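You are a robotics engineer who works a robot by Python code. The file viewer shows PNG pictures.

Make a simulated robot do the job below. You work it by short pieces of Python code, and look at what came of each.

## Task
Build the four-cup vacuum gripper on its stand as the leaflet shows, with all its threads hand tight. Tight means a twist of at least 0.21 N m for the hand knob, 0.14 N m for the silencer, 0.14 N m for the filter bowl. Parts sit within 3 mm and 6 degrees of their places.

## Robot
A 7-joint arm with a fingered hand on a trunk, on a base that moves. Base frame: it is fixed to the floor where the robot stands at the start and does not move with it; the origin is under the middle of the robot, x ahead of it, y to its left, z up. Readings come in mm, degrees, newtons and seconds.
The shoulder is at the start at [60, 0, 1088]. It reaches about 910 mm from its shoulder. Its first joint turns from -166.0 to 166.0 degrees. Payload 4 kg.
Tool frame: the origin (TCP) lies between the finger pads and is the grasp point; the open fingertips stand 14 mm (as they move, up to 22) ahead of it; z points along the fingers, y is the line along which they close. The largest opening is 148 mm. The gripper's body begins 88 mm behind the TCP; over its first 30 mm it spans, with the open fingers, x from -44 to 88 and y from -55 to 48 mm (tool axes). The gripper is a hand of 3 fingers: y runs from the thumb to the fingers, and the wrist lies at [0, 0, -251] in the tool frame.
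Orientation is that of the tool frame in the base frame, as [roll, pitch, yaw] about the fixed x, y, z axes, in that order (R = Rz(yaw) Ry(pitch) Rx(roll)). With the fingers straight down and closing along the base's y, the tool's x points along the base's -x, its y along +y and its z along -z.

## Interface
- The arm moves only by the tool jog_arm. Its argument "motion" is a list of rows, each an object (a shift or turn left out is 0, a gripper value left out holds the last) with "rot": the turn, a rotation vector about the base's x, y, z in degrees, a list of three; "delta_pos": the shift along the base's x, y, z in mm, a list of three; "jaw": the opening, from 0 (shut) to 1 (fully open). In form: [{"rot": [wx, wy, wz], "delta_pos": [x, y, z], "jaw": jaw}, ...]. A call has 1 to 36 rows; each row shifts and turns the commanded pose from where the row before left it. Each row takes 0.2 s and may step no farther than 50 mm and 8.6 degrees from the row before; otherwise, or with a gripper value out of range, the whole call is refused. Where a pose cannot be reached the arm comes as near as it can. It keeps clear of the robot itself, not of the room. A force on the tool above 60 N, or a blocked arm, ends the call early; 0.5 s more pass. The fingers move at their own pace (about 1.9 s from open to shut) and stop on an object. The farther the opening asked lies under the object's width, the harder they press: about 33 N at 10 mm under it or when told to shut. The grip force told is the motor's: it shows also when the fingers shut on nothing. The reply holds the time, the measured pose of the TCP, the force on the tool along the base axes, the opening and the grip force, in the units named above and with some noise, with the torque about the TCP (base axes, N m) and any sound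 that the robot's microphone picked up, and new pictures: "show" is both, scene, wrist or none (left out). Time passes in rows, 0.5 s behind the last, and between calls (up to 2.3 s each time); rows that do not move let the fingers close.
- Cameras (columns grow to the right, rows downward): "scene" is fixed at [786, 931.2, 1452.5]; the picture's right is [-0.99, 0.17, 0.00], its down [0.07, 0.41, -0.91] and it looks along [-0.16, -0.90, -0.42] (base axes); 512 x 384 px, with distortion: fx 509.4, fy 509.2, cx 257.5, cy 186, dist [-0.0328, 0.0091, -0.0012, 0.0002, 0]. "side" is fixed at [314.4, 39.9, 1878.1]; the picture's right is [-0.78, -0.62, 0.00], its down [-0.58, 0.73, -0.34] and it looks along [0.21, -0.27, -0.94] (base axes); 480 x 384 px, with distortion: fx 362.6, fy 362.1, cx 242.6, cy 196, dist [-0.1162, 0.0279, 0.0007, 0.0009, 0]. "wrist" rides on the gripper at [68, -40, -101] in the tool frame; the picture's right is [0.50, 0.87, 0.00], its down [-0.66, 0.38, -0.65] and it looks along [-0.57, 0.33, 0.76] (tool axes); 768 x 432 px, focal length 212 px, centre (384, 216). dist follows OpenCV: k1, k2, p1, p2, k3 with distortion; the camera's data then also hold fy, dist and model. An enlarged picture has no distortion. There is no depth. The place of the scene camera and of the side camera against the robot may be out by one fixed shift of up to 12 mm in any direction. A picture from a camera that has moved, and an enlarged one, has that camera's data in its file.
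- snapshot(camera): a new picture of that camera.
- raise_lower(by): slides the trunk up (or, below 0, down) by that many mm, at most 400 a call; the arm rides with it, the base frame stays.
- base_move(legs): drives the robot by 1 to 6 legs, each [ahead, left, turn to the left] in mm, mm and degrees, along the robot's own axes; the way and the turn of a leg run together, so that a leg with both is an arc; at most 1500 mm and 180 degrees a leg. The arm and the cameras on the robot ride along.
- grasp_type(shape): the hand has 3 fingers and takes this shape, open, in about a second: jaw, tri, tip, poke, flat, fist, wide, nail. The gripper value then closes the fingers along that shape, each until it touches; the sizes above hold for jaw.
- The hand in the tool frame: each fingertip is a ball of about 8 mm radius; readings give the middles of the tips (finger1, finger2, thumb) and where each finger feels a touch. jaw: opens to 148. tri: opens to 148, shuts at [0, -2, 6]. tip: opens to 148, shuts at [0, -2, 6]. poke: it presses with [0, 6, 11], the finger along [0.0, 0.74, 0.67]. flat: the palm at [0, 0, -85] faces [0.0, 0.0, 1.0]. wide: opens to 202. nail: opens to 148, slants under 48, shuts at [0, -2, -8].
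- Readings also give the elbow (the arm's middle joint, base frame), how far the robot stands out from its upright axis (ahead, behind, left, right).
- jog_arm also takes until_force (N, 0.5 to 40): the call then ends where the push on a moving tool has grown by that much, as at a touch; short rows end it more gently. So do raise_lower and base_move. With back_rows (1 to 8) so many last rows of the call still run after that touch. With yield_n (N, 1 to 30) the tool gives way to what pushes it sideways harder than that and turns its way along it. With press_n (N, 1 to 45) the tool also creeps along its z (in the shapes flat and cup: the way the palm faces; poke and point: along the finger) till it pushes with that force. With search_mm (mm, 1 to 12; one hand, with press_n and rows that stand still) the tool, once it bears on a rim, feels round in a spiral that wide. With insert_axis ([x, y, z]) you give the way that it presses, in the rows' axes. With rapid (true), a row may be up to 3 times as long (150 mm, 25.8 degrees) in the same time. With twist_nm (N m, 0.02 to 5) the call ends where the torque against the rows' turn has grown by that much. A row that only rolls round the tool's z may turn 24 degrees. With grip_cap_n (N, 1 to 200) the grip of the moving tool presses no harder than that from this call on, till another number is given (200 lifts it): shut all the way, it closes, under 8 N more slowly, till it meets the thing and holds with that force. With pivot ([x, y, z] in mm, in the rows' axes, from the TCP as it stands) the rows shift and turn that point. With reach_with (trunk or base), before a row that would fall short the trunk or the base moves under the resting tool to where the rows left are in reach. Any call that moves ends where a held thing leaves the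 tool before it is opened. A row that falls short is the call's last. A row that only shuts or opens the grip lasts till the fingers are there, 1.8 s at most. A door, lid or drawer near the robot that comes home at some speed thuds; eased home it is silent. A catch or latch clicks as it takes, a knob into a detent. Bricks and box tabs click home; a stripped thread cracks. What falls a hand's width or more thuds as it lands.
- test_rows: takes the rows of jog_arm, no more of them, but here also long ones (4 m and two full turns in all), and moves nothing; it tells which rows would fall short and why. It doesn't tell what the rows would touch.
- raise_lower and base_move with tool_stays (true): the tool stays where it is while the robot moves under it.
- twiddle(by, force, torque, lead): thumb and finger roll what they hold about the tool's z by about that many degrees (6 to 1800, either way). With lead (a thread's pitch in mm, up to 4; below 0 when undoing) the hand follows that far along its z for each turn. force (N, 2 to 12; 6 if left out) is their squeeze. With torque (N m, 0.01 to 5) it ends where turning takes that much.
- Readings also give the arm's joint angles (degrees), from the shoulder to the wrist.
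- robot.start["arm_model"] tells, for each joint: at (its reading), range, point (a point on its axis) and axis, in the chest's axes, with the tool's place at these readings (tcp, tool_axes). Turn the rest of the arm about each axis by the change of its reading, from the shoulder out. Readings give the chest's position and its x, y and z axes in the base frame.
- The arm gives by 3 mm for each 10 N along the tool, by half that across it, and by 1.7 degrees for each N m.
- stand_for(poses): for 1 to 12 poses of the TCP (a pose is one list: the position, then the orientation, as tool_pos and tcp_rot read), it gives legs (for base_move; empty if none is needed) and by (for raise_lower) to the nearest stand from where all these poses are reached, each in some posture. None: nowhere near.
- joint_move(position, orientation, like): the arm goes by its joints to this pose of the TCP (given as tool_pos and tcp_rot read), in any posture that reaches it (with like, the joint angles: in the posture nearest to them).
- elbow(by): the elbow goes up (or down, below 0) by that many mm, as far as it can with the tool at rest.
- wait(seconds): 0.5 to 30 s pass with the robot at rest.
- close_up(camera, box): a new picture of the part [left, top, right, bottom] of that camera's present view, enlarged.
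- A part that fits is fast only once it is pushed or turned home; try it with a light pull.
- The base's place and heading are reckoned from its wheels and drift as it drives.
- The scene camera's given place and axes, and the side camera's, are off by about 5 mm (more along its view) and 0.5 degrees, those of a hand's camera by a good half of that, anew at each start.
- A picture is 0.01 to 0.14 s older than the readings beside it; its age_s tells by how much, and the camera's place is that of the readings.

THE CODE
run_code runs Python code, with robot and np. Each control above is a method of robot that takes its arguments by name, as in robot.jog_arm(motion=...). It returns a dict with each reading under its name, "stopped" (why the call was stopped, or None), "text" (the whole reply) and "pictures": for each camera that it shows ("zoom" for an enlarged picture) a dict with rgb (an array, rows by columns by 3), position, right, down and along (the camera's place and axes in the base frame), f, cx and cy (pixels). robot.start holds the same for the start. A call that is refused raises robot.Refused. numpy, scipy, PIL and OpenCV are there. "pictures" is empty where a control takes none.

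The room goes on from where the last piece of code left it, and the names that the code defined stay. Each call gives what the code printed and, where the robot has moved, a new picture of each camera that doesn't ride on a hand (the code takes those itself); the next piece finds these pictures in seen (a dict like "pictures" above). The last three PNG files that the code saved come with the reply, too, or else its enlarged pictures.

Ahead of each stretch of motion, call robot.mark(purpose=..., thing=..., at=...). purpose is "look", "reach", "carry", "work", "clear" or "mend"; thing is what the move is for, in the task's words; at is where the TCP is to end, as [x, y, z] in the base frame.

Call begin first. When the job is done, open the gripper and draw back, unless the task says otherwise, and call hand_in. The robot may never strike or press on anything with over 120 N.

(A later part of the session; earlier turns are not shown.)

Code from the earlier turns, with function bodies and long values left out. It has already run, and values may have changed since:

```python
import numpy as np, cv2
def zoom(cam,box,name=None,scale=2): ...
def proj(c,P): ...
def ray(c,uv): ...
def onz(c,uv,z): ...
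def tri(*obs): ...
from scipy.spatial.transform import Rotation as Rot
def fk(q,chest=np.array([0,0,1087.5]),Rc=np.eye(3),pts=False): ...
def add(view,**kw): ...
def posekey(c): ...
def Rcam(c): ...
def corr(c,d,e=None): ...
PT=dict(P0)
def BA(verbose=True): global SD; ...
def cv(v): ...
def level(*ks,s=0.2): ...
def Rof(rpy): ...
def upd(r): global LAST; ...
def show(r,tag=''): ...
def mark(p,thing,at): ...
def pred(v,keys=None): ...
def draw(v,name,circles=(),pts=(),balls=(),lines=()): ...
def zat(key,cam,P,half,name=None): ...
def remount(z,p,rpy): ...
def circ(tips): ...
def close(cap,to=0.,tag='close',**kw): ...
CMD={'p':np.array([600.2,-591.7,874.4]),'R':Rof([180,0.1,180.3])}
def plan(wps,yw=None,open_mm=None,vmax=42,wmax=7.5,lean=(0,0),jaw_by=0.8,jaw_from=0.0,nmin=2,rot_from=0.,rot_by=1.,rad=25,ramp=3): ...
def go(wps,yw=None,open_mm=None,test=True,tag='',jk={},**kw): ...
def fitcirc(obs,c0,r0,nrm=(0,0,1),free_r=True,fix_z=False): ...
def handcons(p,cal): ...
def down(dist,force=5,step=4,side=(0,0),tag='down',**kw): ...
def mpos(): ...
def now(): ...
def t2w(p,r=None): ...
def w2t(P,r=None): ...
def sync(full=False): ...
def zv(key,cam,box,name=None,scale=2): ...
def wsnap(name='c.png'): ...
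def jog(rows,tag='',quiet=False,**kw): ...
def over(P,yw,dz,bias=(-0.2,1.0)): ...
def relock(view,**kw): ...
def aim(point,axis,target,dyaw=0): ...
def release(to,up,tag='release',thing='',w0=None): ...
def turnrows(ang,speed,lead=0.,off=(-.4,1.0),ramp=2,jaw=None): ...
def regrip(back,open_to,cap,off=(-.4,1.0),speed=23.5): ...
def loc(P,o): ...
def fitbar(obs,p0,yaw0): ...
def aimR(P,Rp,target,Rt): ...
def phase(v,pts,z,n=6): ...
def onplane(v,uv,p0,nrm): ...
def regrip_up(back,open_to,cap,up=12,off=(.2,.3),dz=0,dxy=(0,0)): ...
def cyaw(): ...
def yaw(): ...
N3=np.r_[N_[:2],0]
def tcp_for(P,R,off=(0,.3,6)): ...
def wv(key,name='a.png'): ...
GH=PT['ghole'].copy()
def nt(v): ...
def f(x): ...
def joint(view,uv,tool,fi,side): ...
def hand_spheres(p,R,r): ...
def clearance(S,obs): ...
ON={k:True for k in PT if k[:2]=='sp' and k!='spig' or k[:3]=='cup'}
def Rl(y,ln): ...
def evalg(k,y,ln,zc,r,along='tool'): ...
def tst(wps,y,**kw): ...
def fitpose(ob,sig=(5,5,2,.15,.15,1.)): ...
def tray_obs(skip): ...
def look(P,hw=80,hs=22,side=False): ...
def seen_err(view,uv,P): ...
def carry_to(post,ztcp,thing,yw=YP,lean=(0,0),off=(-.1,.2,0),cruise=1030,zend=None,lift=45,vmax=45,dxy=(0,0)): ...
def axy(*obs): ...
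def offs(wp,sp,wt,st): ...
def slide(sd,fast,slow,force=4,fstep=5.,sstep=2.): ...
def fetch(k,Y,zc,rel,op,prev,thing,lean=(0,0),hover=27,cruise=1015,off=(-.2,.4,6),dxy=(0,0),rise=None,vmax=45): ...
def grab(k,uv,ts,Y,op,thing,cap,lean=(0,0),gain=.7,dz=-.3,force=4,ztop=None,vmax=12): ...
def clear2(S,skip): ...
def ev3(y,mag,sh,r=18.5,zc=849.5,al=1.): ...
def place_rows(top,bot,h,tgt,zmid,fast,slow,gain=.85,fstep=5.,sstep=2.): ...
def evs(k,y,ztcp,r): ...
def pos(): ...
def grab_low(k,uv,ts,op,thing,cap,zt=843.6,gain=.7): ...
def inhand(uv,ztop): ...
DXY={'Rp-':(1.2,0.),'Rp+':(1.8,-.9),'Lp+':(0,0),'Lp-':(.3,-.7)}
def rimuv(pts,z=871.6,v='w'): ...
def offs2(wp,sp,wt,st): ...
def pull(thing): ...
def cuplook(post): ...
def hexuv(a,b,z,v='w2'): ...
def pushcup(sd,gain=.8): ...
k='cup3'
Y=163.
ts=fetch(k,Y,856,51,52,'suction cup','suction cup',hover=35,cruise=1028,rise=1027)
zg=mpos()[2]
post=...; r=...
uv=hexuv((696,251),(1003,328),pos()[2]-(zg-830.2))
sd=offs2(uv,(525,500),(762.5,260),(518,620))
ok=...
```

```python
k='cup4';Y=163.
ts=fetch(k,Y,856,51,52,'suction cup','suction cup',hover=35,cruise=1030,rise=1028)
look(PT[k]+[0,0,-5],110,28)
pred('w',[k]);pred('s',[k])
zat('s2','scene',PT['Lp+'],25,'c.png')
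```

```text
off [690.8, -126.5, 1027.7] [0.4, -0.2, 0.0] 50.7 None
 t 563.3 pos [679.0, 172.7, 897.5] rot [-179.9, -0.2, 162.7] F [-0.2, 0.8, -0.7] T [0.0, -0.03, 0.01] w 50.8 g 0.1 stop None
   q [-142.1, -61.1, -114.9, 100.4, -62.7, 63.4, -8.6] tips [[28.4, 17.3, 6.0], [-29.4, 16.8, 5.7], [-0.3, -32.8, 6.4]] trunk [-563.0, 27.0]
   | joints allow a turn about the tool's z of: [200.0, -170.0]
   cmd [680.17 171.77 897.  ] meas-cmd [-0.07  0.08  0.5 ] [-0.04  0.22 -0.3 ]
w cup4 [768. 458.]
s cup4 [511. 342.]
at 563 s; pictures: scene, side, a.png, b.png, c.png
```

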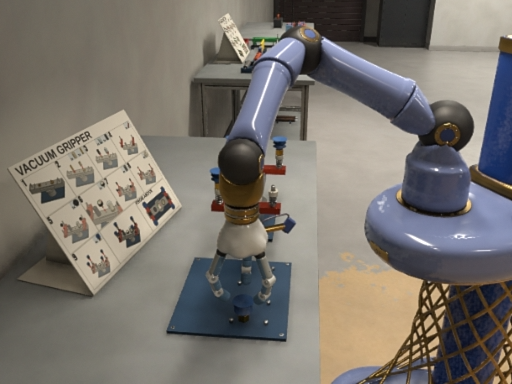

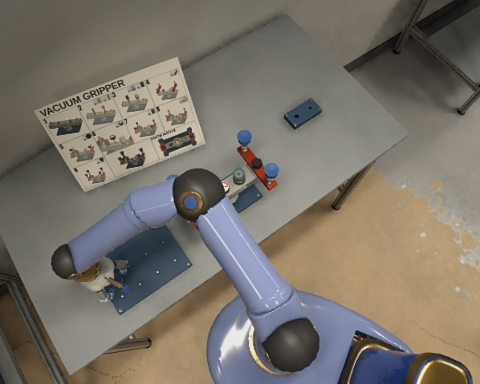

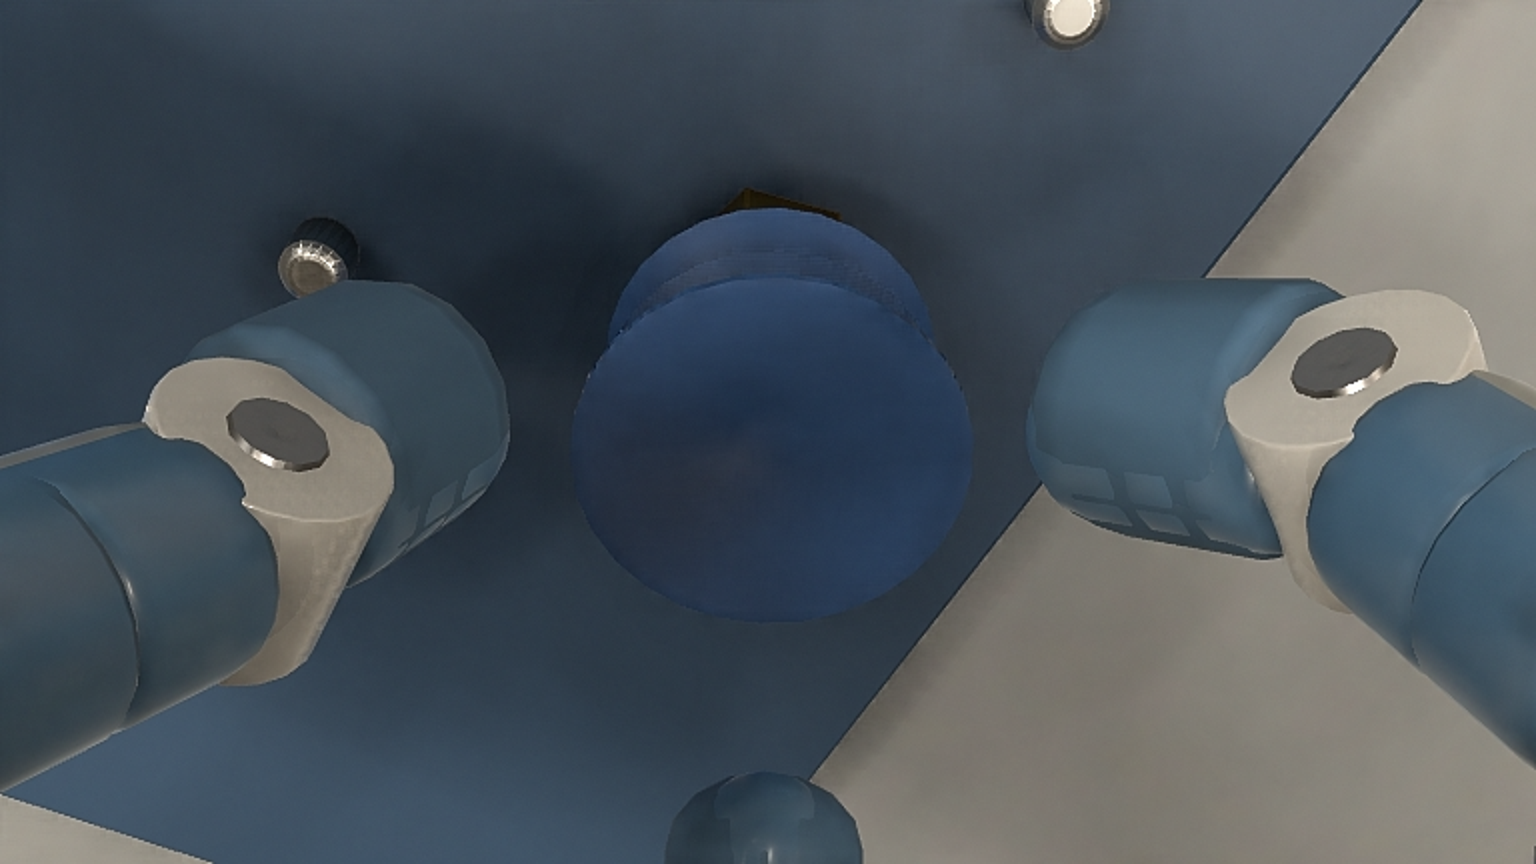

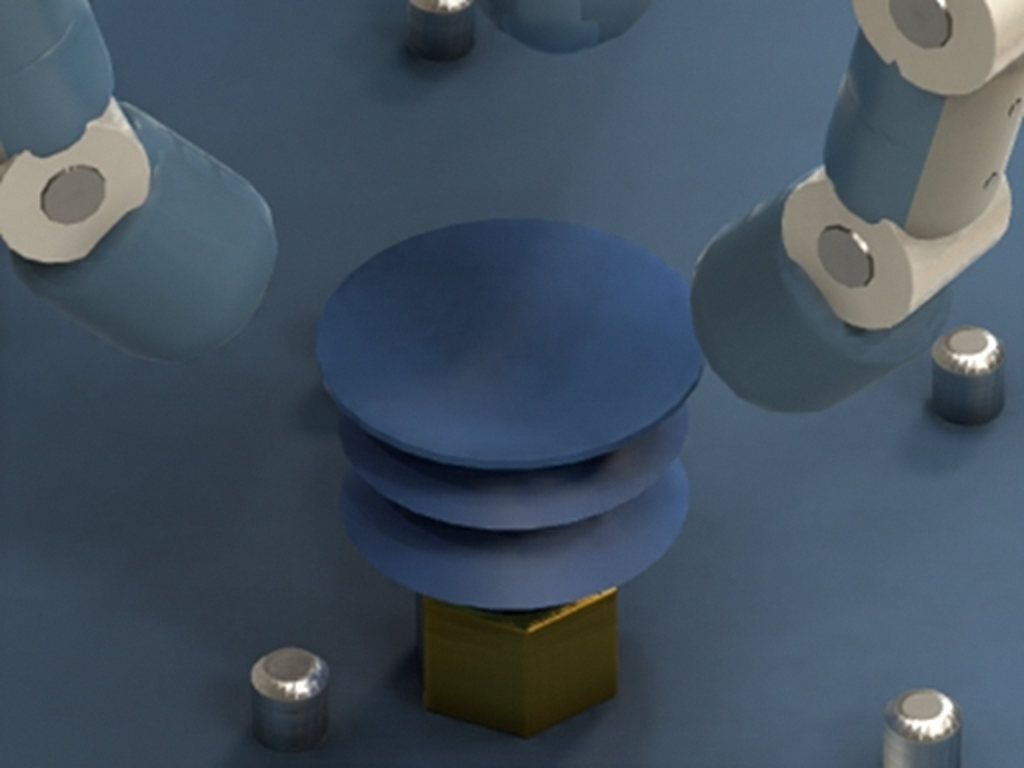

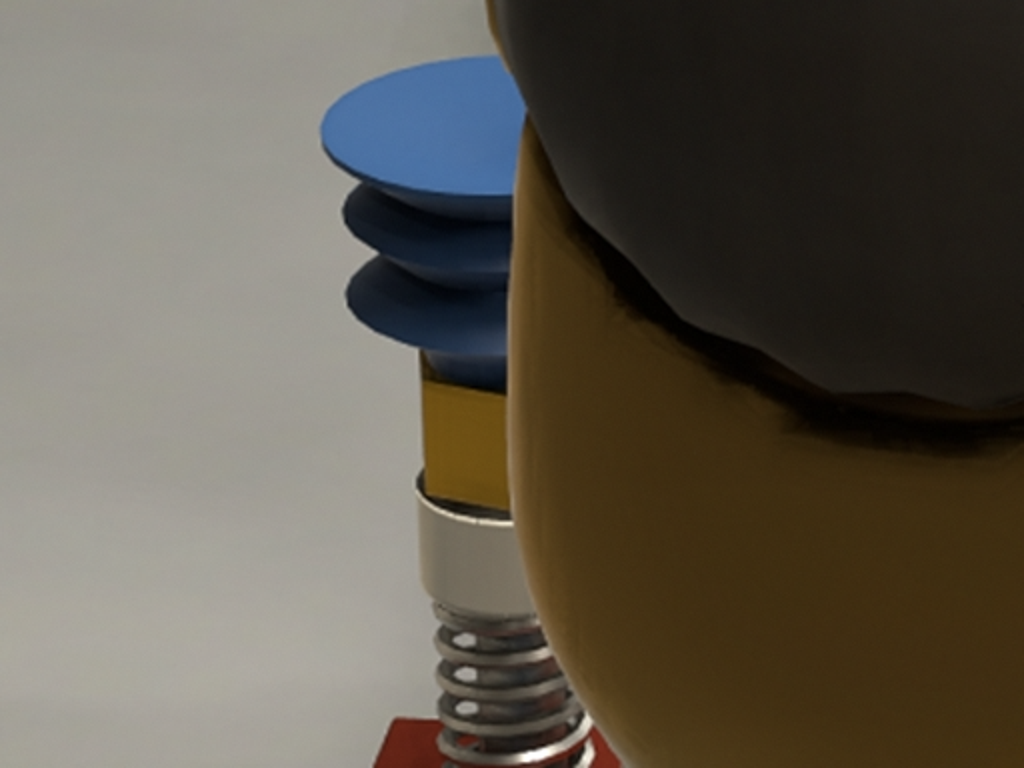

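```python
uv=rimuv([(572,445),(972,445),(772,281),(770,622)])
r=grab(k,uv,ts,Y,50,'suction cup',12,gain=.6,dz=-.5,ztop=871.6)
zg=mpos()[2]
if not r['stopped'] and 28<r['width']<38:
    ON[k]=False;post='Lp-'
    r=carry_to(post,979.4+(zg-830.2)+10,'suction cup',zend=997,lift=55,cruise=1038,off=(0,.5,0),dxy=(0.2,0))
    cuplook(post)
```

```text
rim [681.35 172.66  19.99]
seen-map [0.87 0.57 0.  ]
 t 565.4 pos [679.6, 172.3, 861.4] rot [180.0, -0.2, 162.7] F [0.3, -0.7, 0.1] T [0.04, 0.04, 0.02] w 50.8 g 0.0 stop None
   q [-143.6, -64.3, -118.1, 100.3, -66.1, 60.4, -7.0] tips [[28.4, 17.3, 6.0], [-29.4, 16.8, 5.7], [-0.3, -32.8, 6.4]] trunk [-563.0, 27.0]
   | joints allow a turn about the tool's z of: [190.0, -170.0]
   cmd [680.71 172.09 861.5 ] meas-cmd [-0.01 -0.64 -0.1 ] [ 0.06  0.19 -0.3 ]
 t 566.9 pos [679.6, 172.5, 861.4] rot [180.0, -0.2, 162.7] F [0.2, 0.0, -0.1] T [0.04, 0.02, -0.06] w 30.0 g 11.5 stop None
   q [-143.6, -64.3, -118.1, 100.3, -66.1, 60.4, -7.0] tips [[20.8, 11.5, 5.2], [-19.9, 11.2, 5.5], [-0.4, -19.3, 6.0]] trunk [-563.0, 27.0]
   | mean force: [-0.13, -0.04, 0.51]
   | touch: [[16.1, 10.8, 5.4], [-16.7, 10.2, 5.0], [-0.2, -14.3, 4.8]]
   | joints allow a turn about the tool's z of: [190.0, -170.0]
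   cmd [680.71 172.09 861.5 ] meas-cmd [-0.01 -0.44 -0.1 ] [ 0.06  0.19 -0.3 ]
(array([0.51, 2.77]), np.float64(22.08638473970943))
 t 569.8 pos [571.1, -91.5, 1020.1] rot [180.0, -0.2, 162.7] F [-0.5, 0.2, -0.7] T [0.02, 0.01, -0.01] w 30.1 g 11.5 stop None
   q [-81.0, -49.5, -86.4, 122.2, -52.8, 72.3, -39.4] tips [[20.8, 11.5, 5.2], [-19.9, 11.2, 5.5], [-0.4, -19.3, 6.0]] trunk [-563.0, 27.0]
   | touch: [[16.1, 10.9, 6.1], [-16.6, 9.9, 5.1], [-0.4, -15.5, 5.4]]
   | joints allow a turn about the tool's z of: [250.0, -140.0]
   cmd [ 571.98  -92.46 1020.6 ] meas-cmd [ 0.22  0.11 -0.5 ] [ 0.06  0.19 -0.3 ]
at 570 s; pictures: scene, side, a.png, b.png, c.png
```

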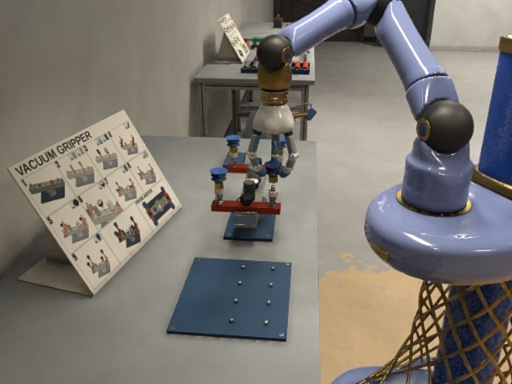

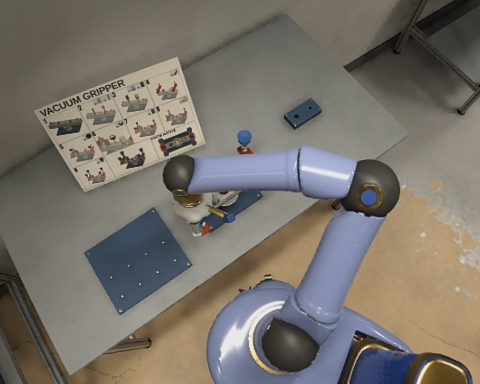

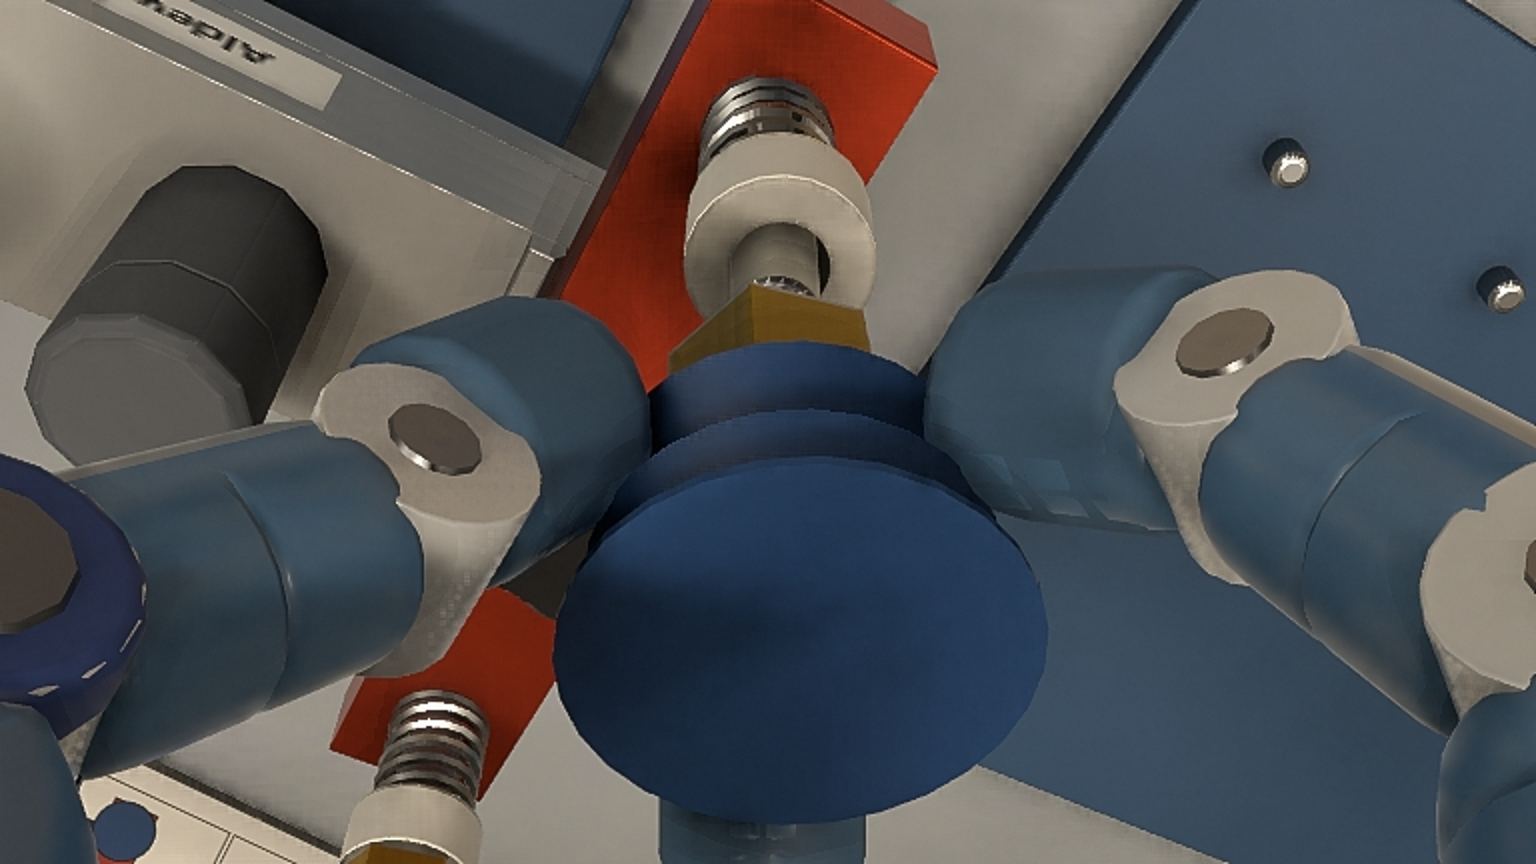

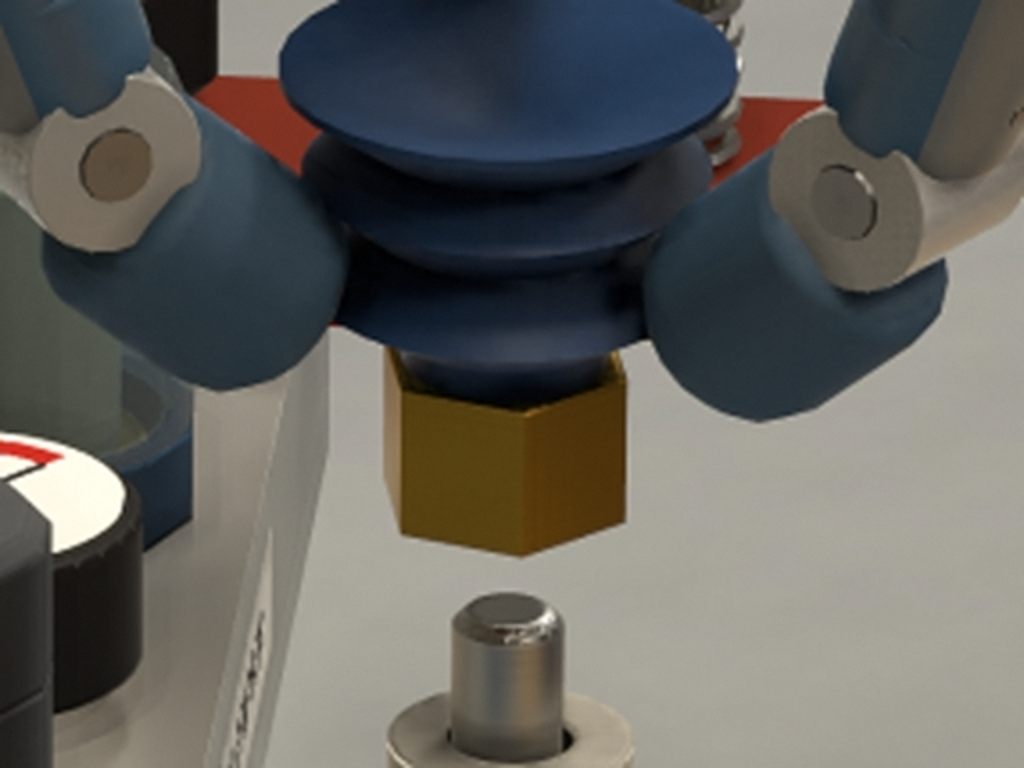

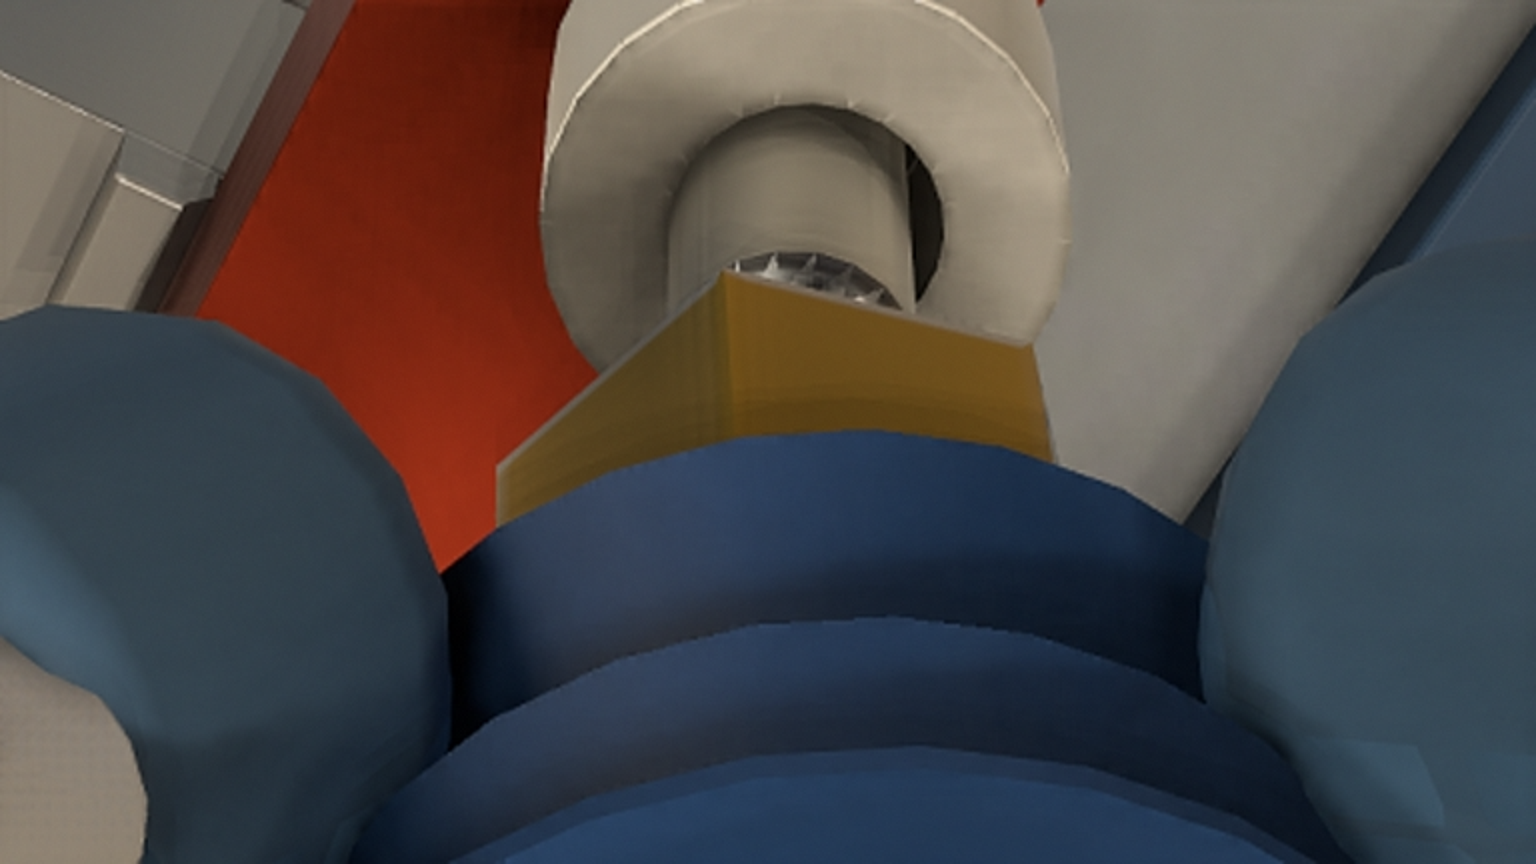

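```python
zb=pos()[2]-(zg-830.2)
uv=hexuv((724,271),(1031,344),zb)
bot=axy(('w2',uv),('s',(505,505)));top=axy(('w',(801,650)),('s',(509,68)));tg_=axy(('w2',(790.5,270)),('s',(508,625)))
ax=np.r_[top-bot,41.4];ax/=np.linalg.norm(ax);rv=np.cross(ax,[0,0,1.]);dR=Rot.from_rotvec(rv)
b2=pos()+dR.apply(np.r_[bot,zb]-pos());sd=.85*(tg_-bot)-(b2[:2]-bot)
print(top,bot,tg_,np.degrees(rv),sd)
h=mpos()[2]-(966.9+zg-830.2);n=int(np.ceil((h-5)/2.5))
mark('work','suction cup',np.r_[CMD['p'][:2]+sd,mpos()[2]-h])
rows=[{'delta_pos':[float(sd[0]/2),float(sd[1]/2),-1.],'rot':[float(x) for x in np.degrees(rv)/2]}]*2+[{'delta_pos':[0,0,-1.]}]+[{'delta_pos':[0,0,-(h-5)/n]}]*n+[{'delta_pos':[0,0,-1.5]}]*7
r=jog(rows,until_force=8);ok='snap' in r['text']
if ok: ok=pull('suction cup')
look(PT[post]+[0,0,5],110,22)
```

```text
hex side 11.53 centre [573.65 -90.2  988.7 ] [804.95 538.34]
[573.18 -89.17] [572.73 -90.45] [572.22 -90.89] [ 1.77 -0.62  0.  ] [-0.78 -1.34]
 t 573.4 pos [570.5, -93.3, 998.5] rot [178.4, 0.4, 162.9] F [-0.8, 0.1, 2.6] T [-0.02, 0.0, 0.0] w 30.6 g 12.1 stop stopped in row 16: the force on the tool changed by as much as was asked; the commanded pose now lies on the row's line, as far along as the tool got
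   q [-80.8, -51.2, -89.0, 124.2, -55.1, 68.7, -39.0] tips [[20.8, 11.5, 5.2], [-20.5, 12.1, 4.9], [-0.4, -19.3, 6.0]] trunk [-564.0, 26.0]
   | touch: [[16.3, 11.0, 4.7], [-16.3, 10.6, 5.2], [-0.6, -15.4, 5.0]]
   | joints allow a turn about the tool's z of: [250.0, -140.0]
   | heard: snap
   | stopped in row 16: the force on the tool changed by as much as was asked; the commanded pose now lies on the row's line, as far along as the tool got
   cmd [571.2 -93.8 998.5] meas-cmd [ 0.4  -0.35  0.  ] [-0.36 -0.23 -0.1 ]
pull [570.8, -92.6, 998.4] [-0.9, 1.1, -0.5] stopped in row 5: the force on the tool changed by as much as was asked; the commanded pose now lies on the row's line, as far along as the tool got holds []
at 575 s; pictures: scene, side, a.png, b.png
```

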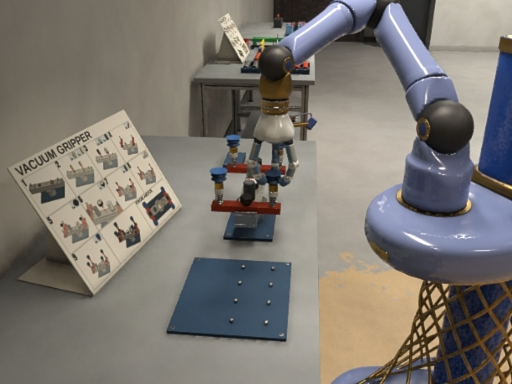

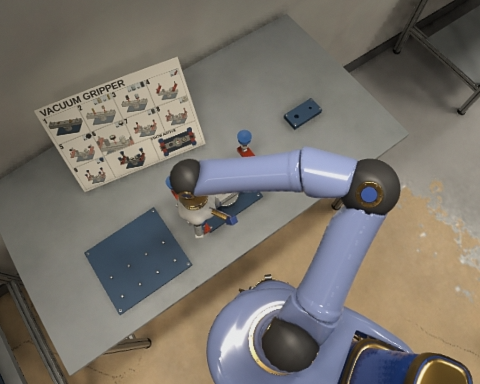

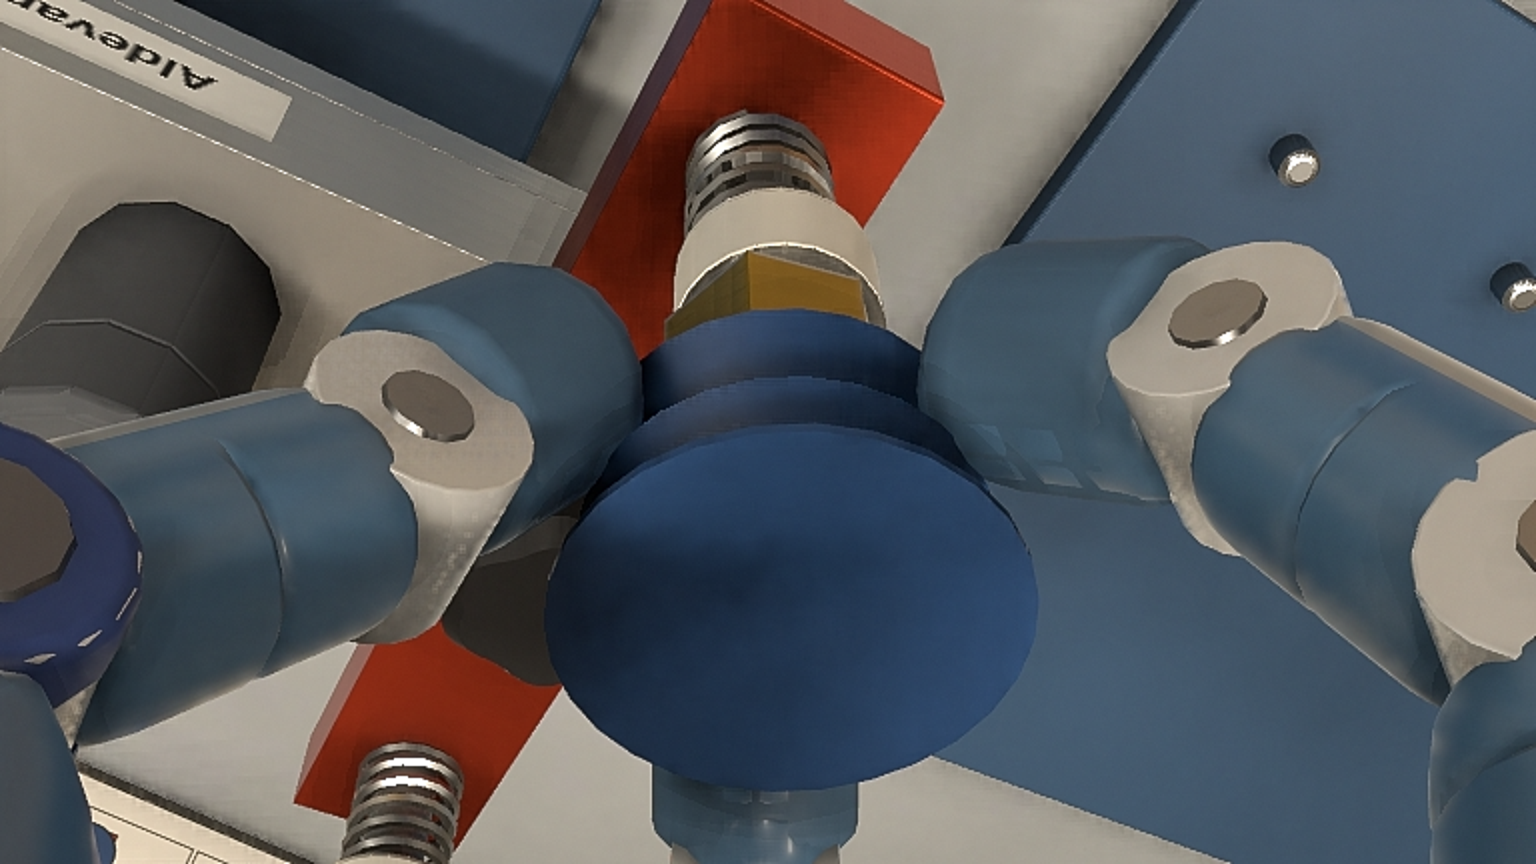

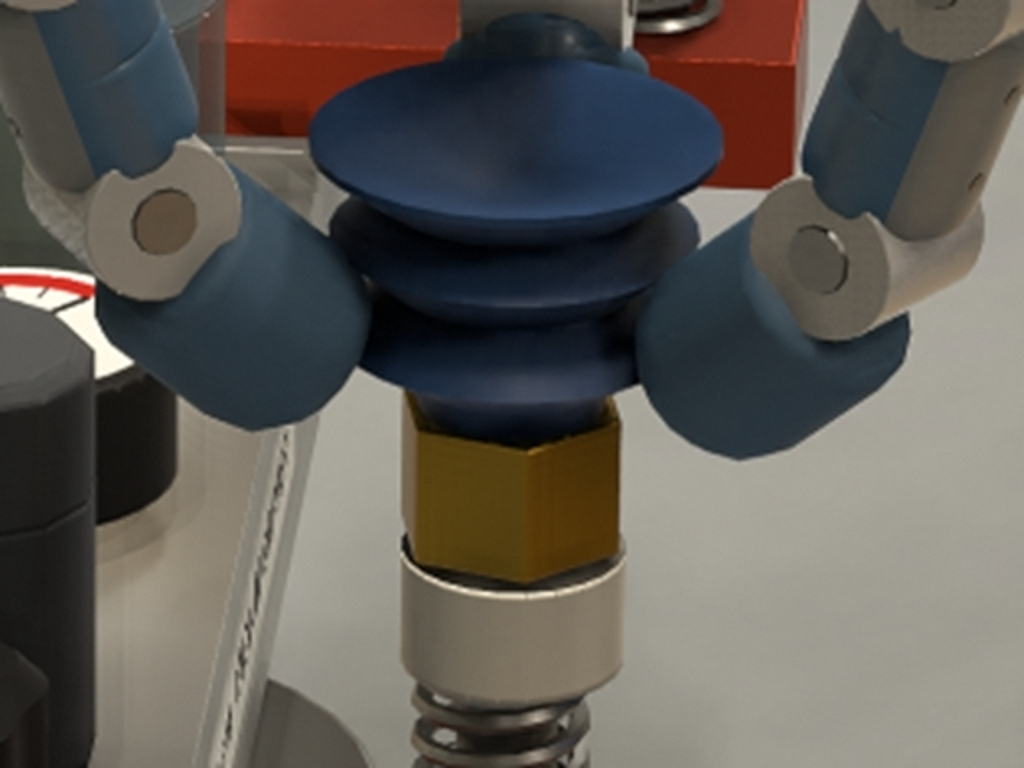

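```python
end=np.array([520.,90,1110])
mark('clear','suction cup',end)
r=jog([{'jaw':54/148},{'delta_pos':[0,0,5]},{'delta_pos':[0,0,11]},{'delta_pos':[0,0,16]}],quiet=True);print(r['tool_pos'],r['ft_force'],r['stopped'])
r=go([CMD['p']+[0,0,45],end],163,90,lean=(0,0),vmax=40,rad=40,jaw_from=.15,ramp=2)
zv('f1','scene',[195,122,305,204.5+20],'a.png')
zv('f2','side',[160,122,290,240],'b.png')
wv('f3','c.png')
```

```text
[569.8, -92.6, 1032.6] [-0.1, -0.7, -0.2] None
 t 579.2 pos [517.6, 91.0, 1111.2] rot [179.9, 0.2, 163.1] F [-0.4, 0.3, -0.7] T [-0.03, 0.01, -0.07] w 90.0 g 0.1 stop None
   q [-89.4, -32.8, -65.8, 123.3, -31.1, 73.8, -21.3] tips [[45.0, 26.5, 5.9], [-45.9, 25.5, 6.2], [-0.2, -53.1, 6.7]] trunk [-563.0, 27.0]
   | joints allow a turn about the tool's z of: [220.0, -190.0]
   cmd [ 520.   90. 1110.] meas-cmd [-1.3   0.15  1.2 ] [ 0.04 -0.22  0.1 ]
at 579 s; pictures: scene, side, a.png, b.png, c.png
```

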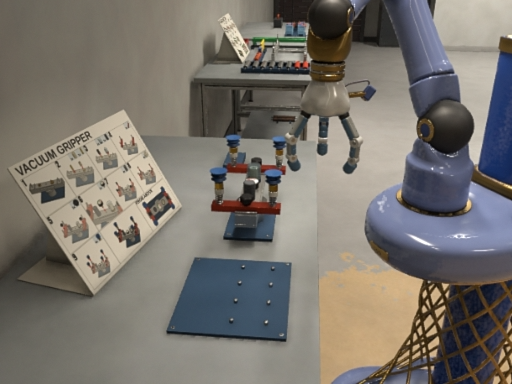

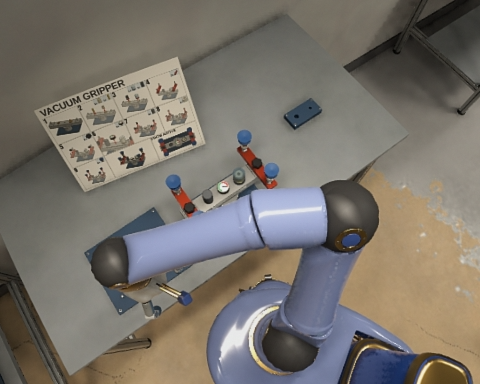

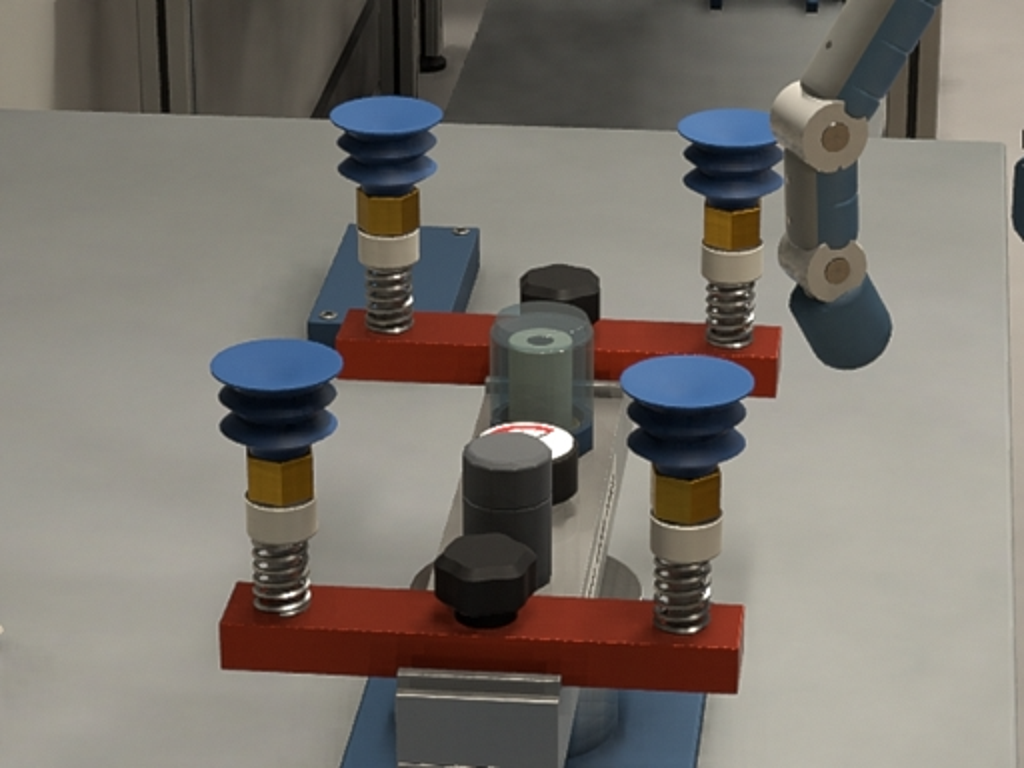

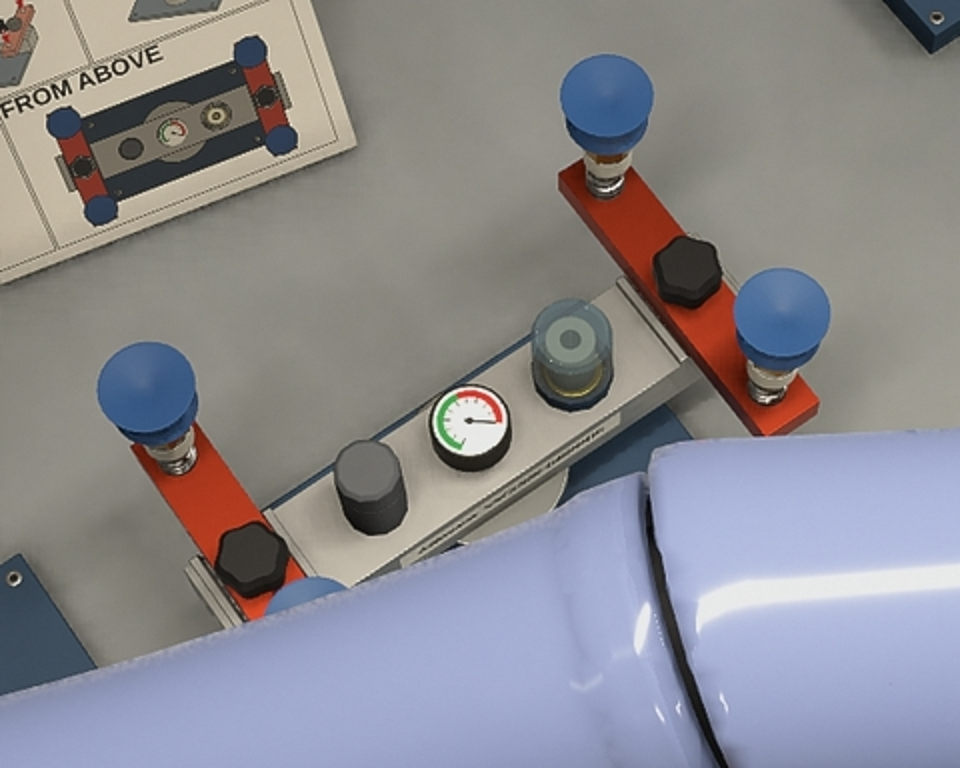

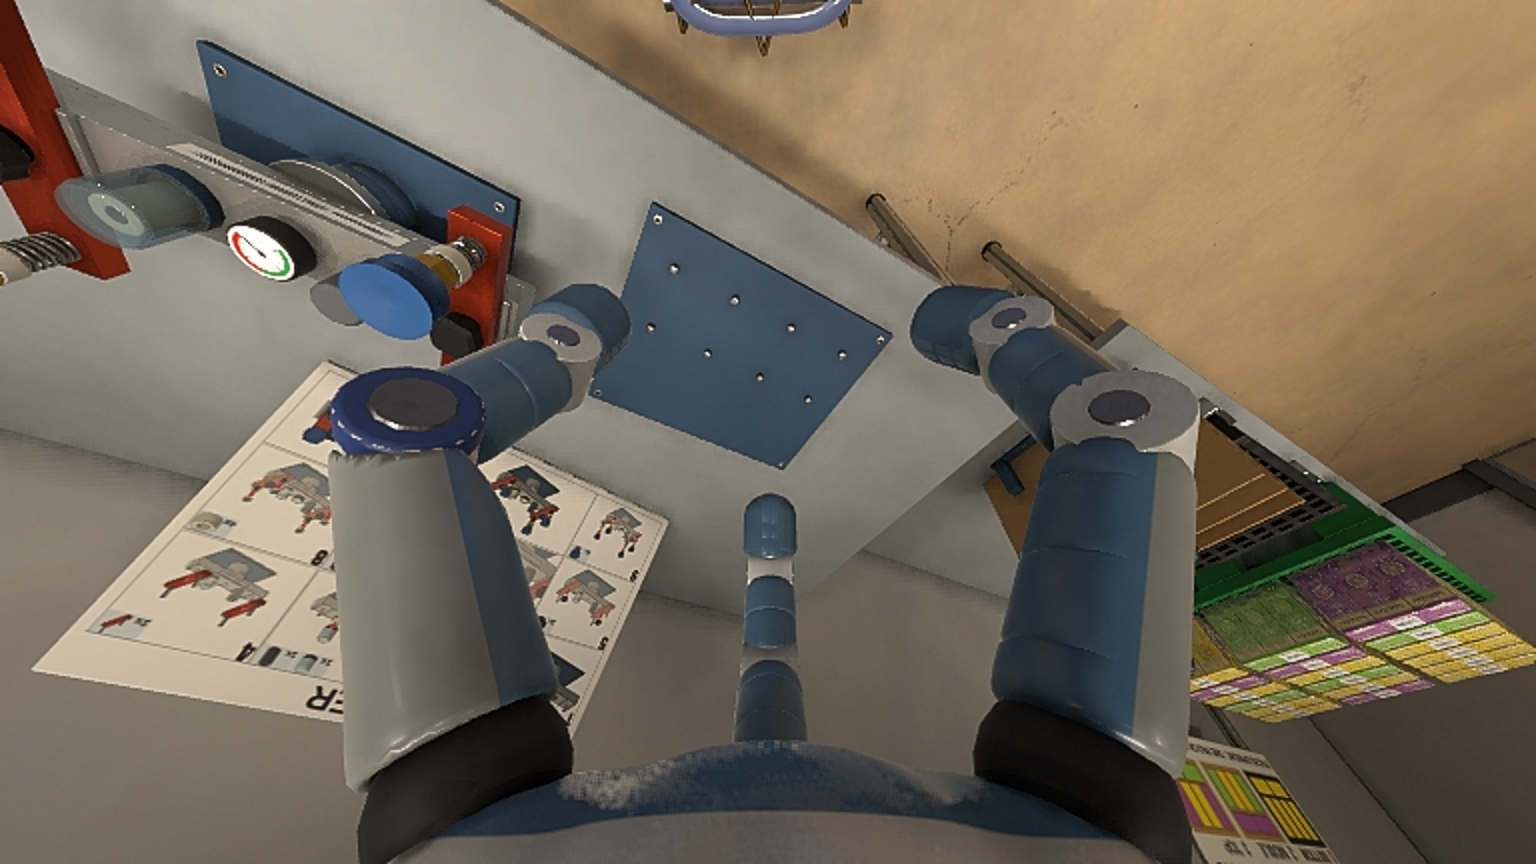

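```python
for nm,a,b in [('Rp+',(387,116),(607,96)),('Rp-',(734,130),(782,311)),('Lp+',(277,365),(146,385))]:
    P,e=tri((cv('f1'),a),(cv('f2'),b));print(nm,np.round(P-PT[nm],1),np.round(P[2],1),np.round(e,2))
c=cv('f1');d=ray(c,(687,381));t=((PT['Lp-'][:2]-c['position'][:2])@d[:2])/(d[:2]@d[:2]);print('Lp-',np.round(c['position']+t*d-PT['Lp-'],1))
zat('g','side',np.r_[GH[:2],938.5],14,'a.png')
print(proj(cv('g'),np.r_[GH[:2],938.5]),proj(cv('g'),np.r_[GH[:2],938.5]+11.2*N3))
zv('lfa','side',[35,52,210,192],'b.png')
zv('lfb','side',[45,70,145,150],'c.png')
```

```text
Rp+ [-0.2 -0.9 31.1] 1010.4 [0.21 0.21]
Rp- [ 0.3 -0.4 30.3] 1009.6 [0.45 0.45]
Lp+ [ 0.4 -0.4 31.1] 1010.5 [0.6 0.6]
Lp- [-0.   0.  31.1]
[479.17 382.94] [414.83 296.8 ]
at 579 s; pictures: a.png, b.png, c.png
```

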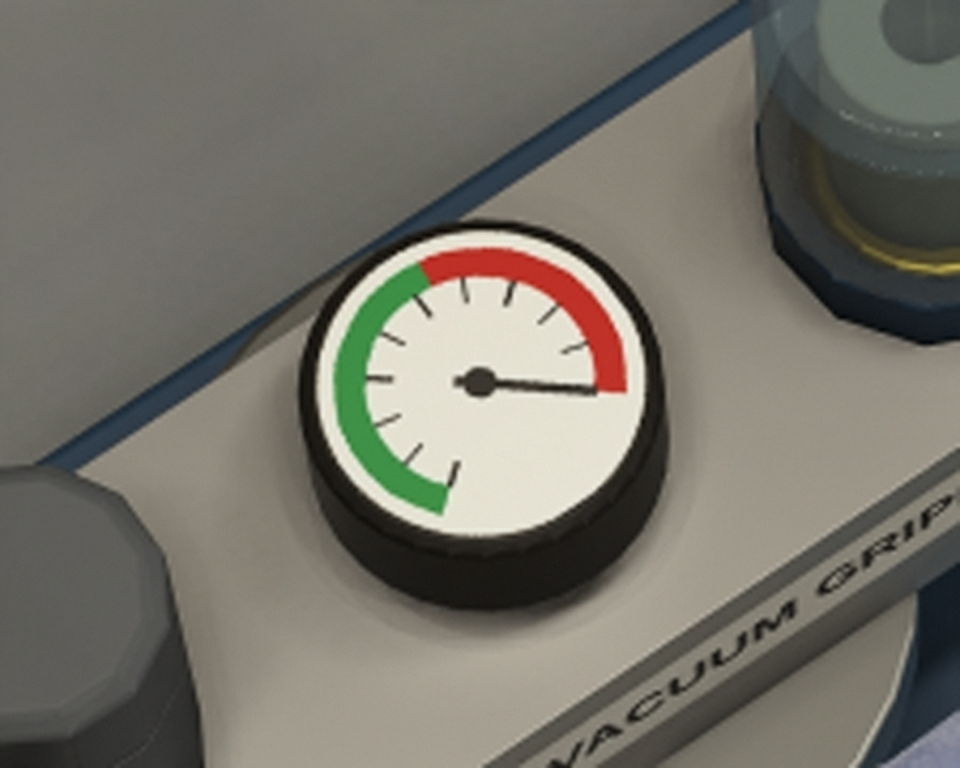

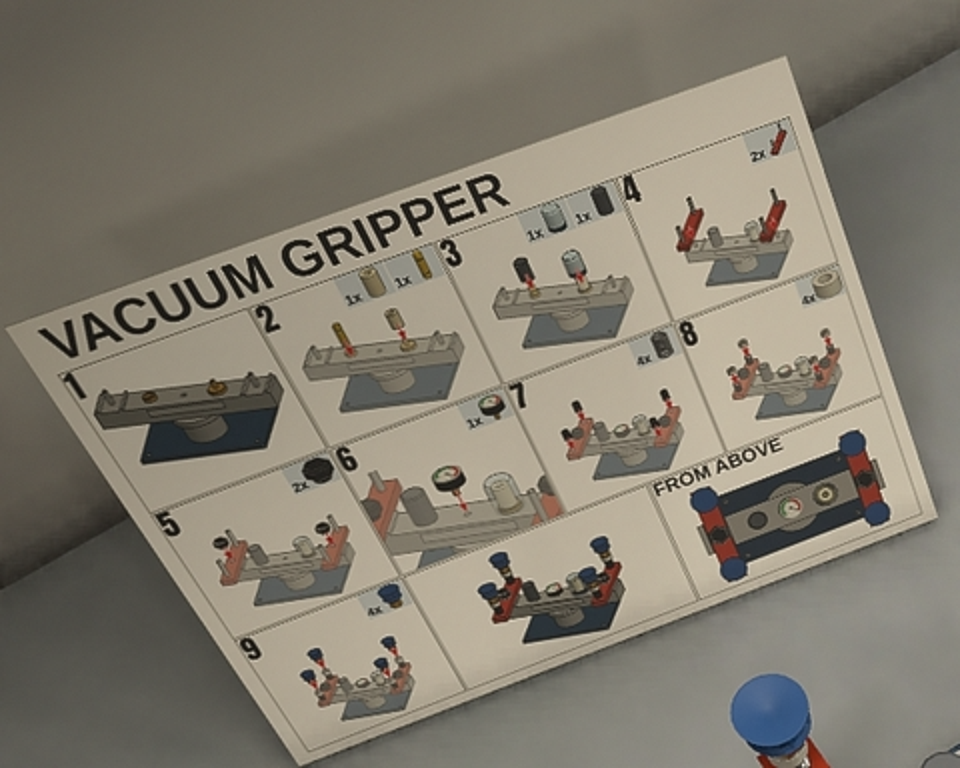

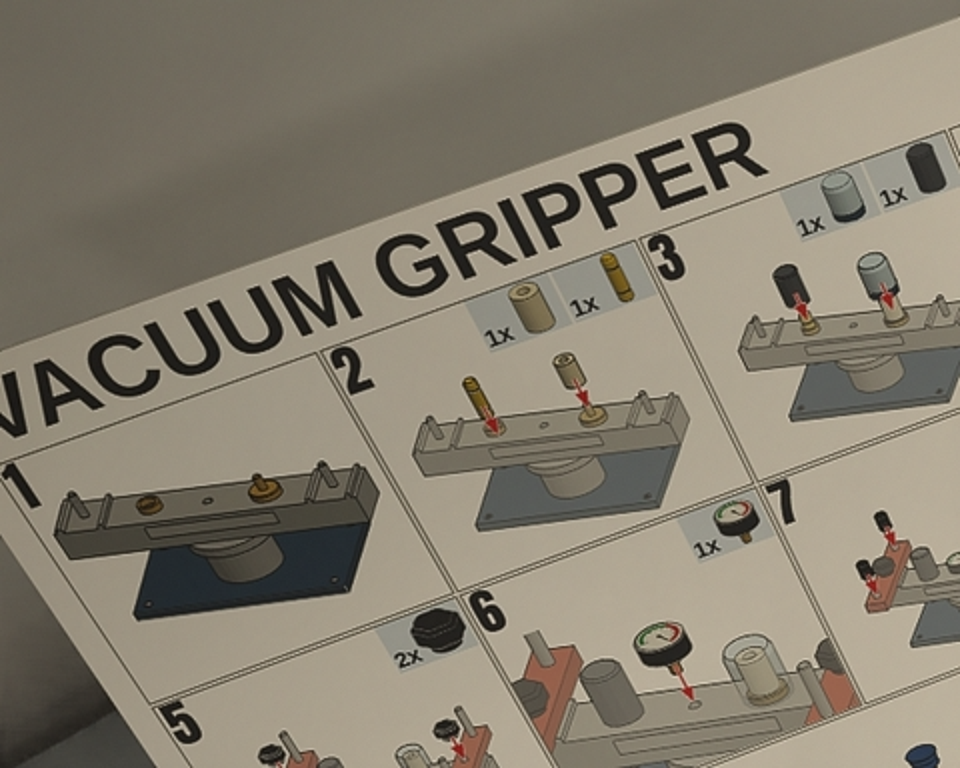

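Request:
hand_in()

```text
Handed in.
```

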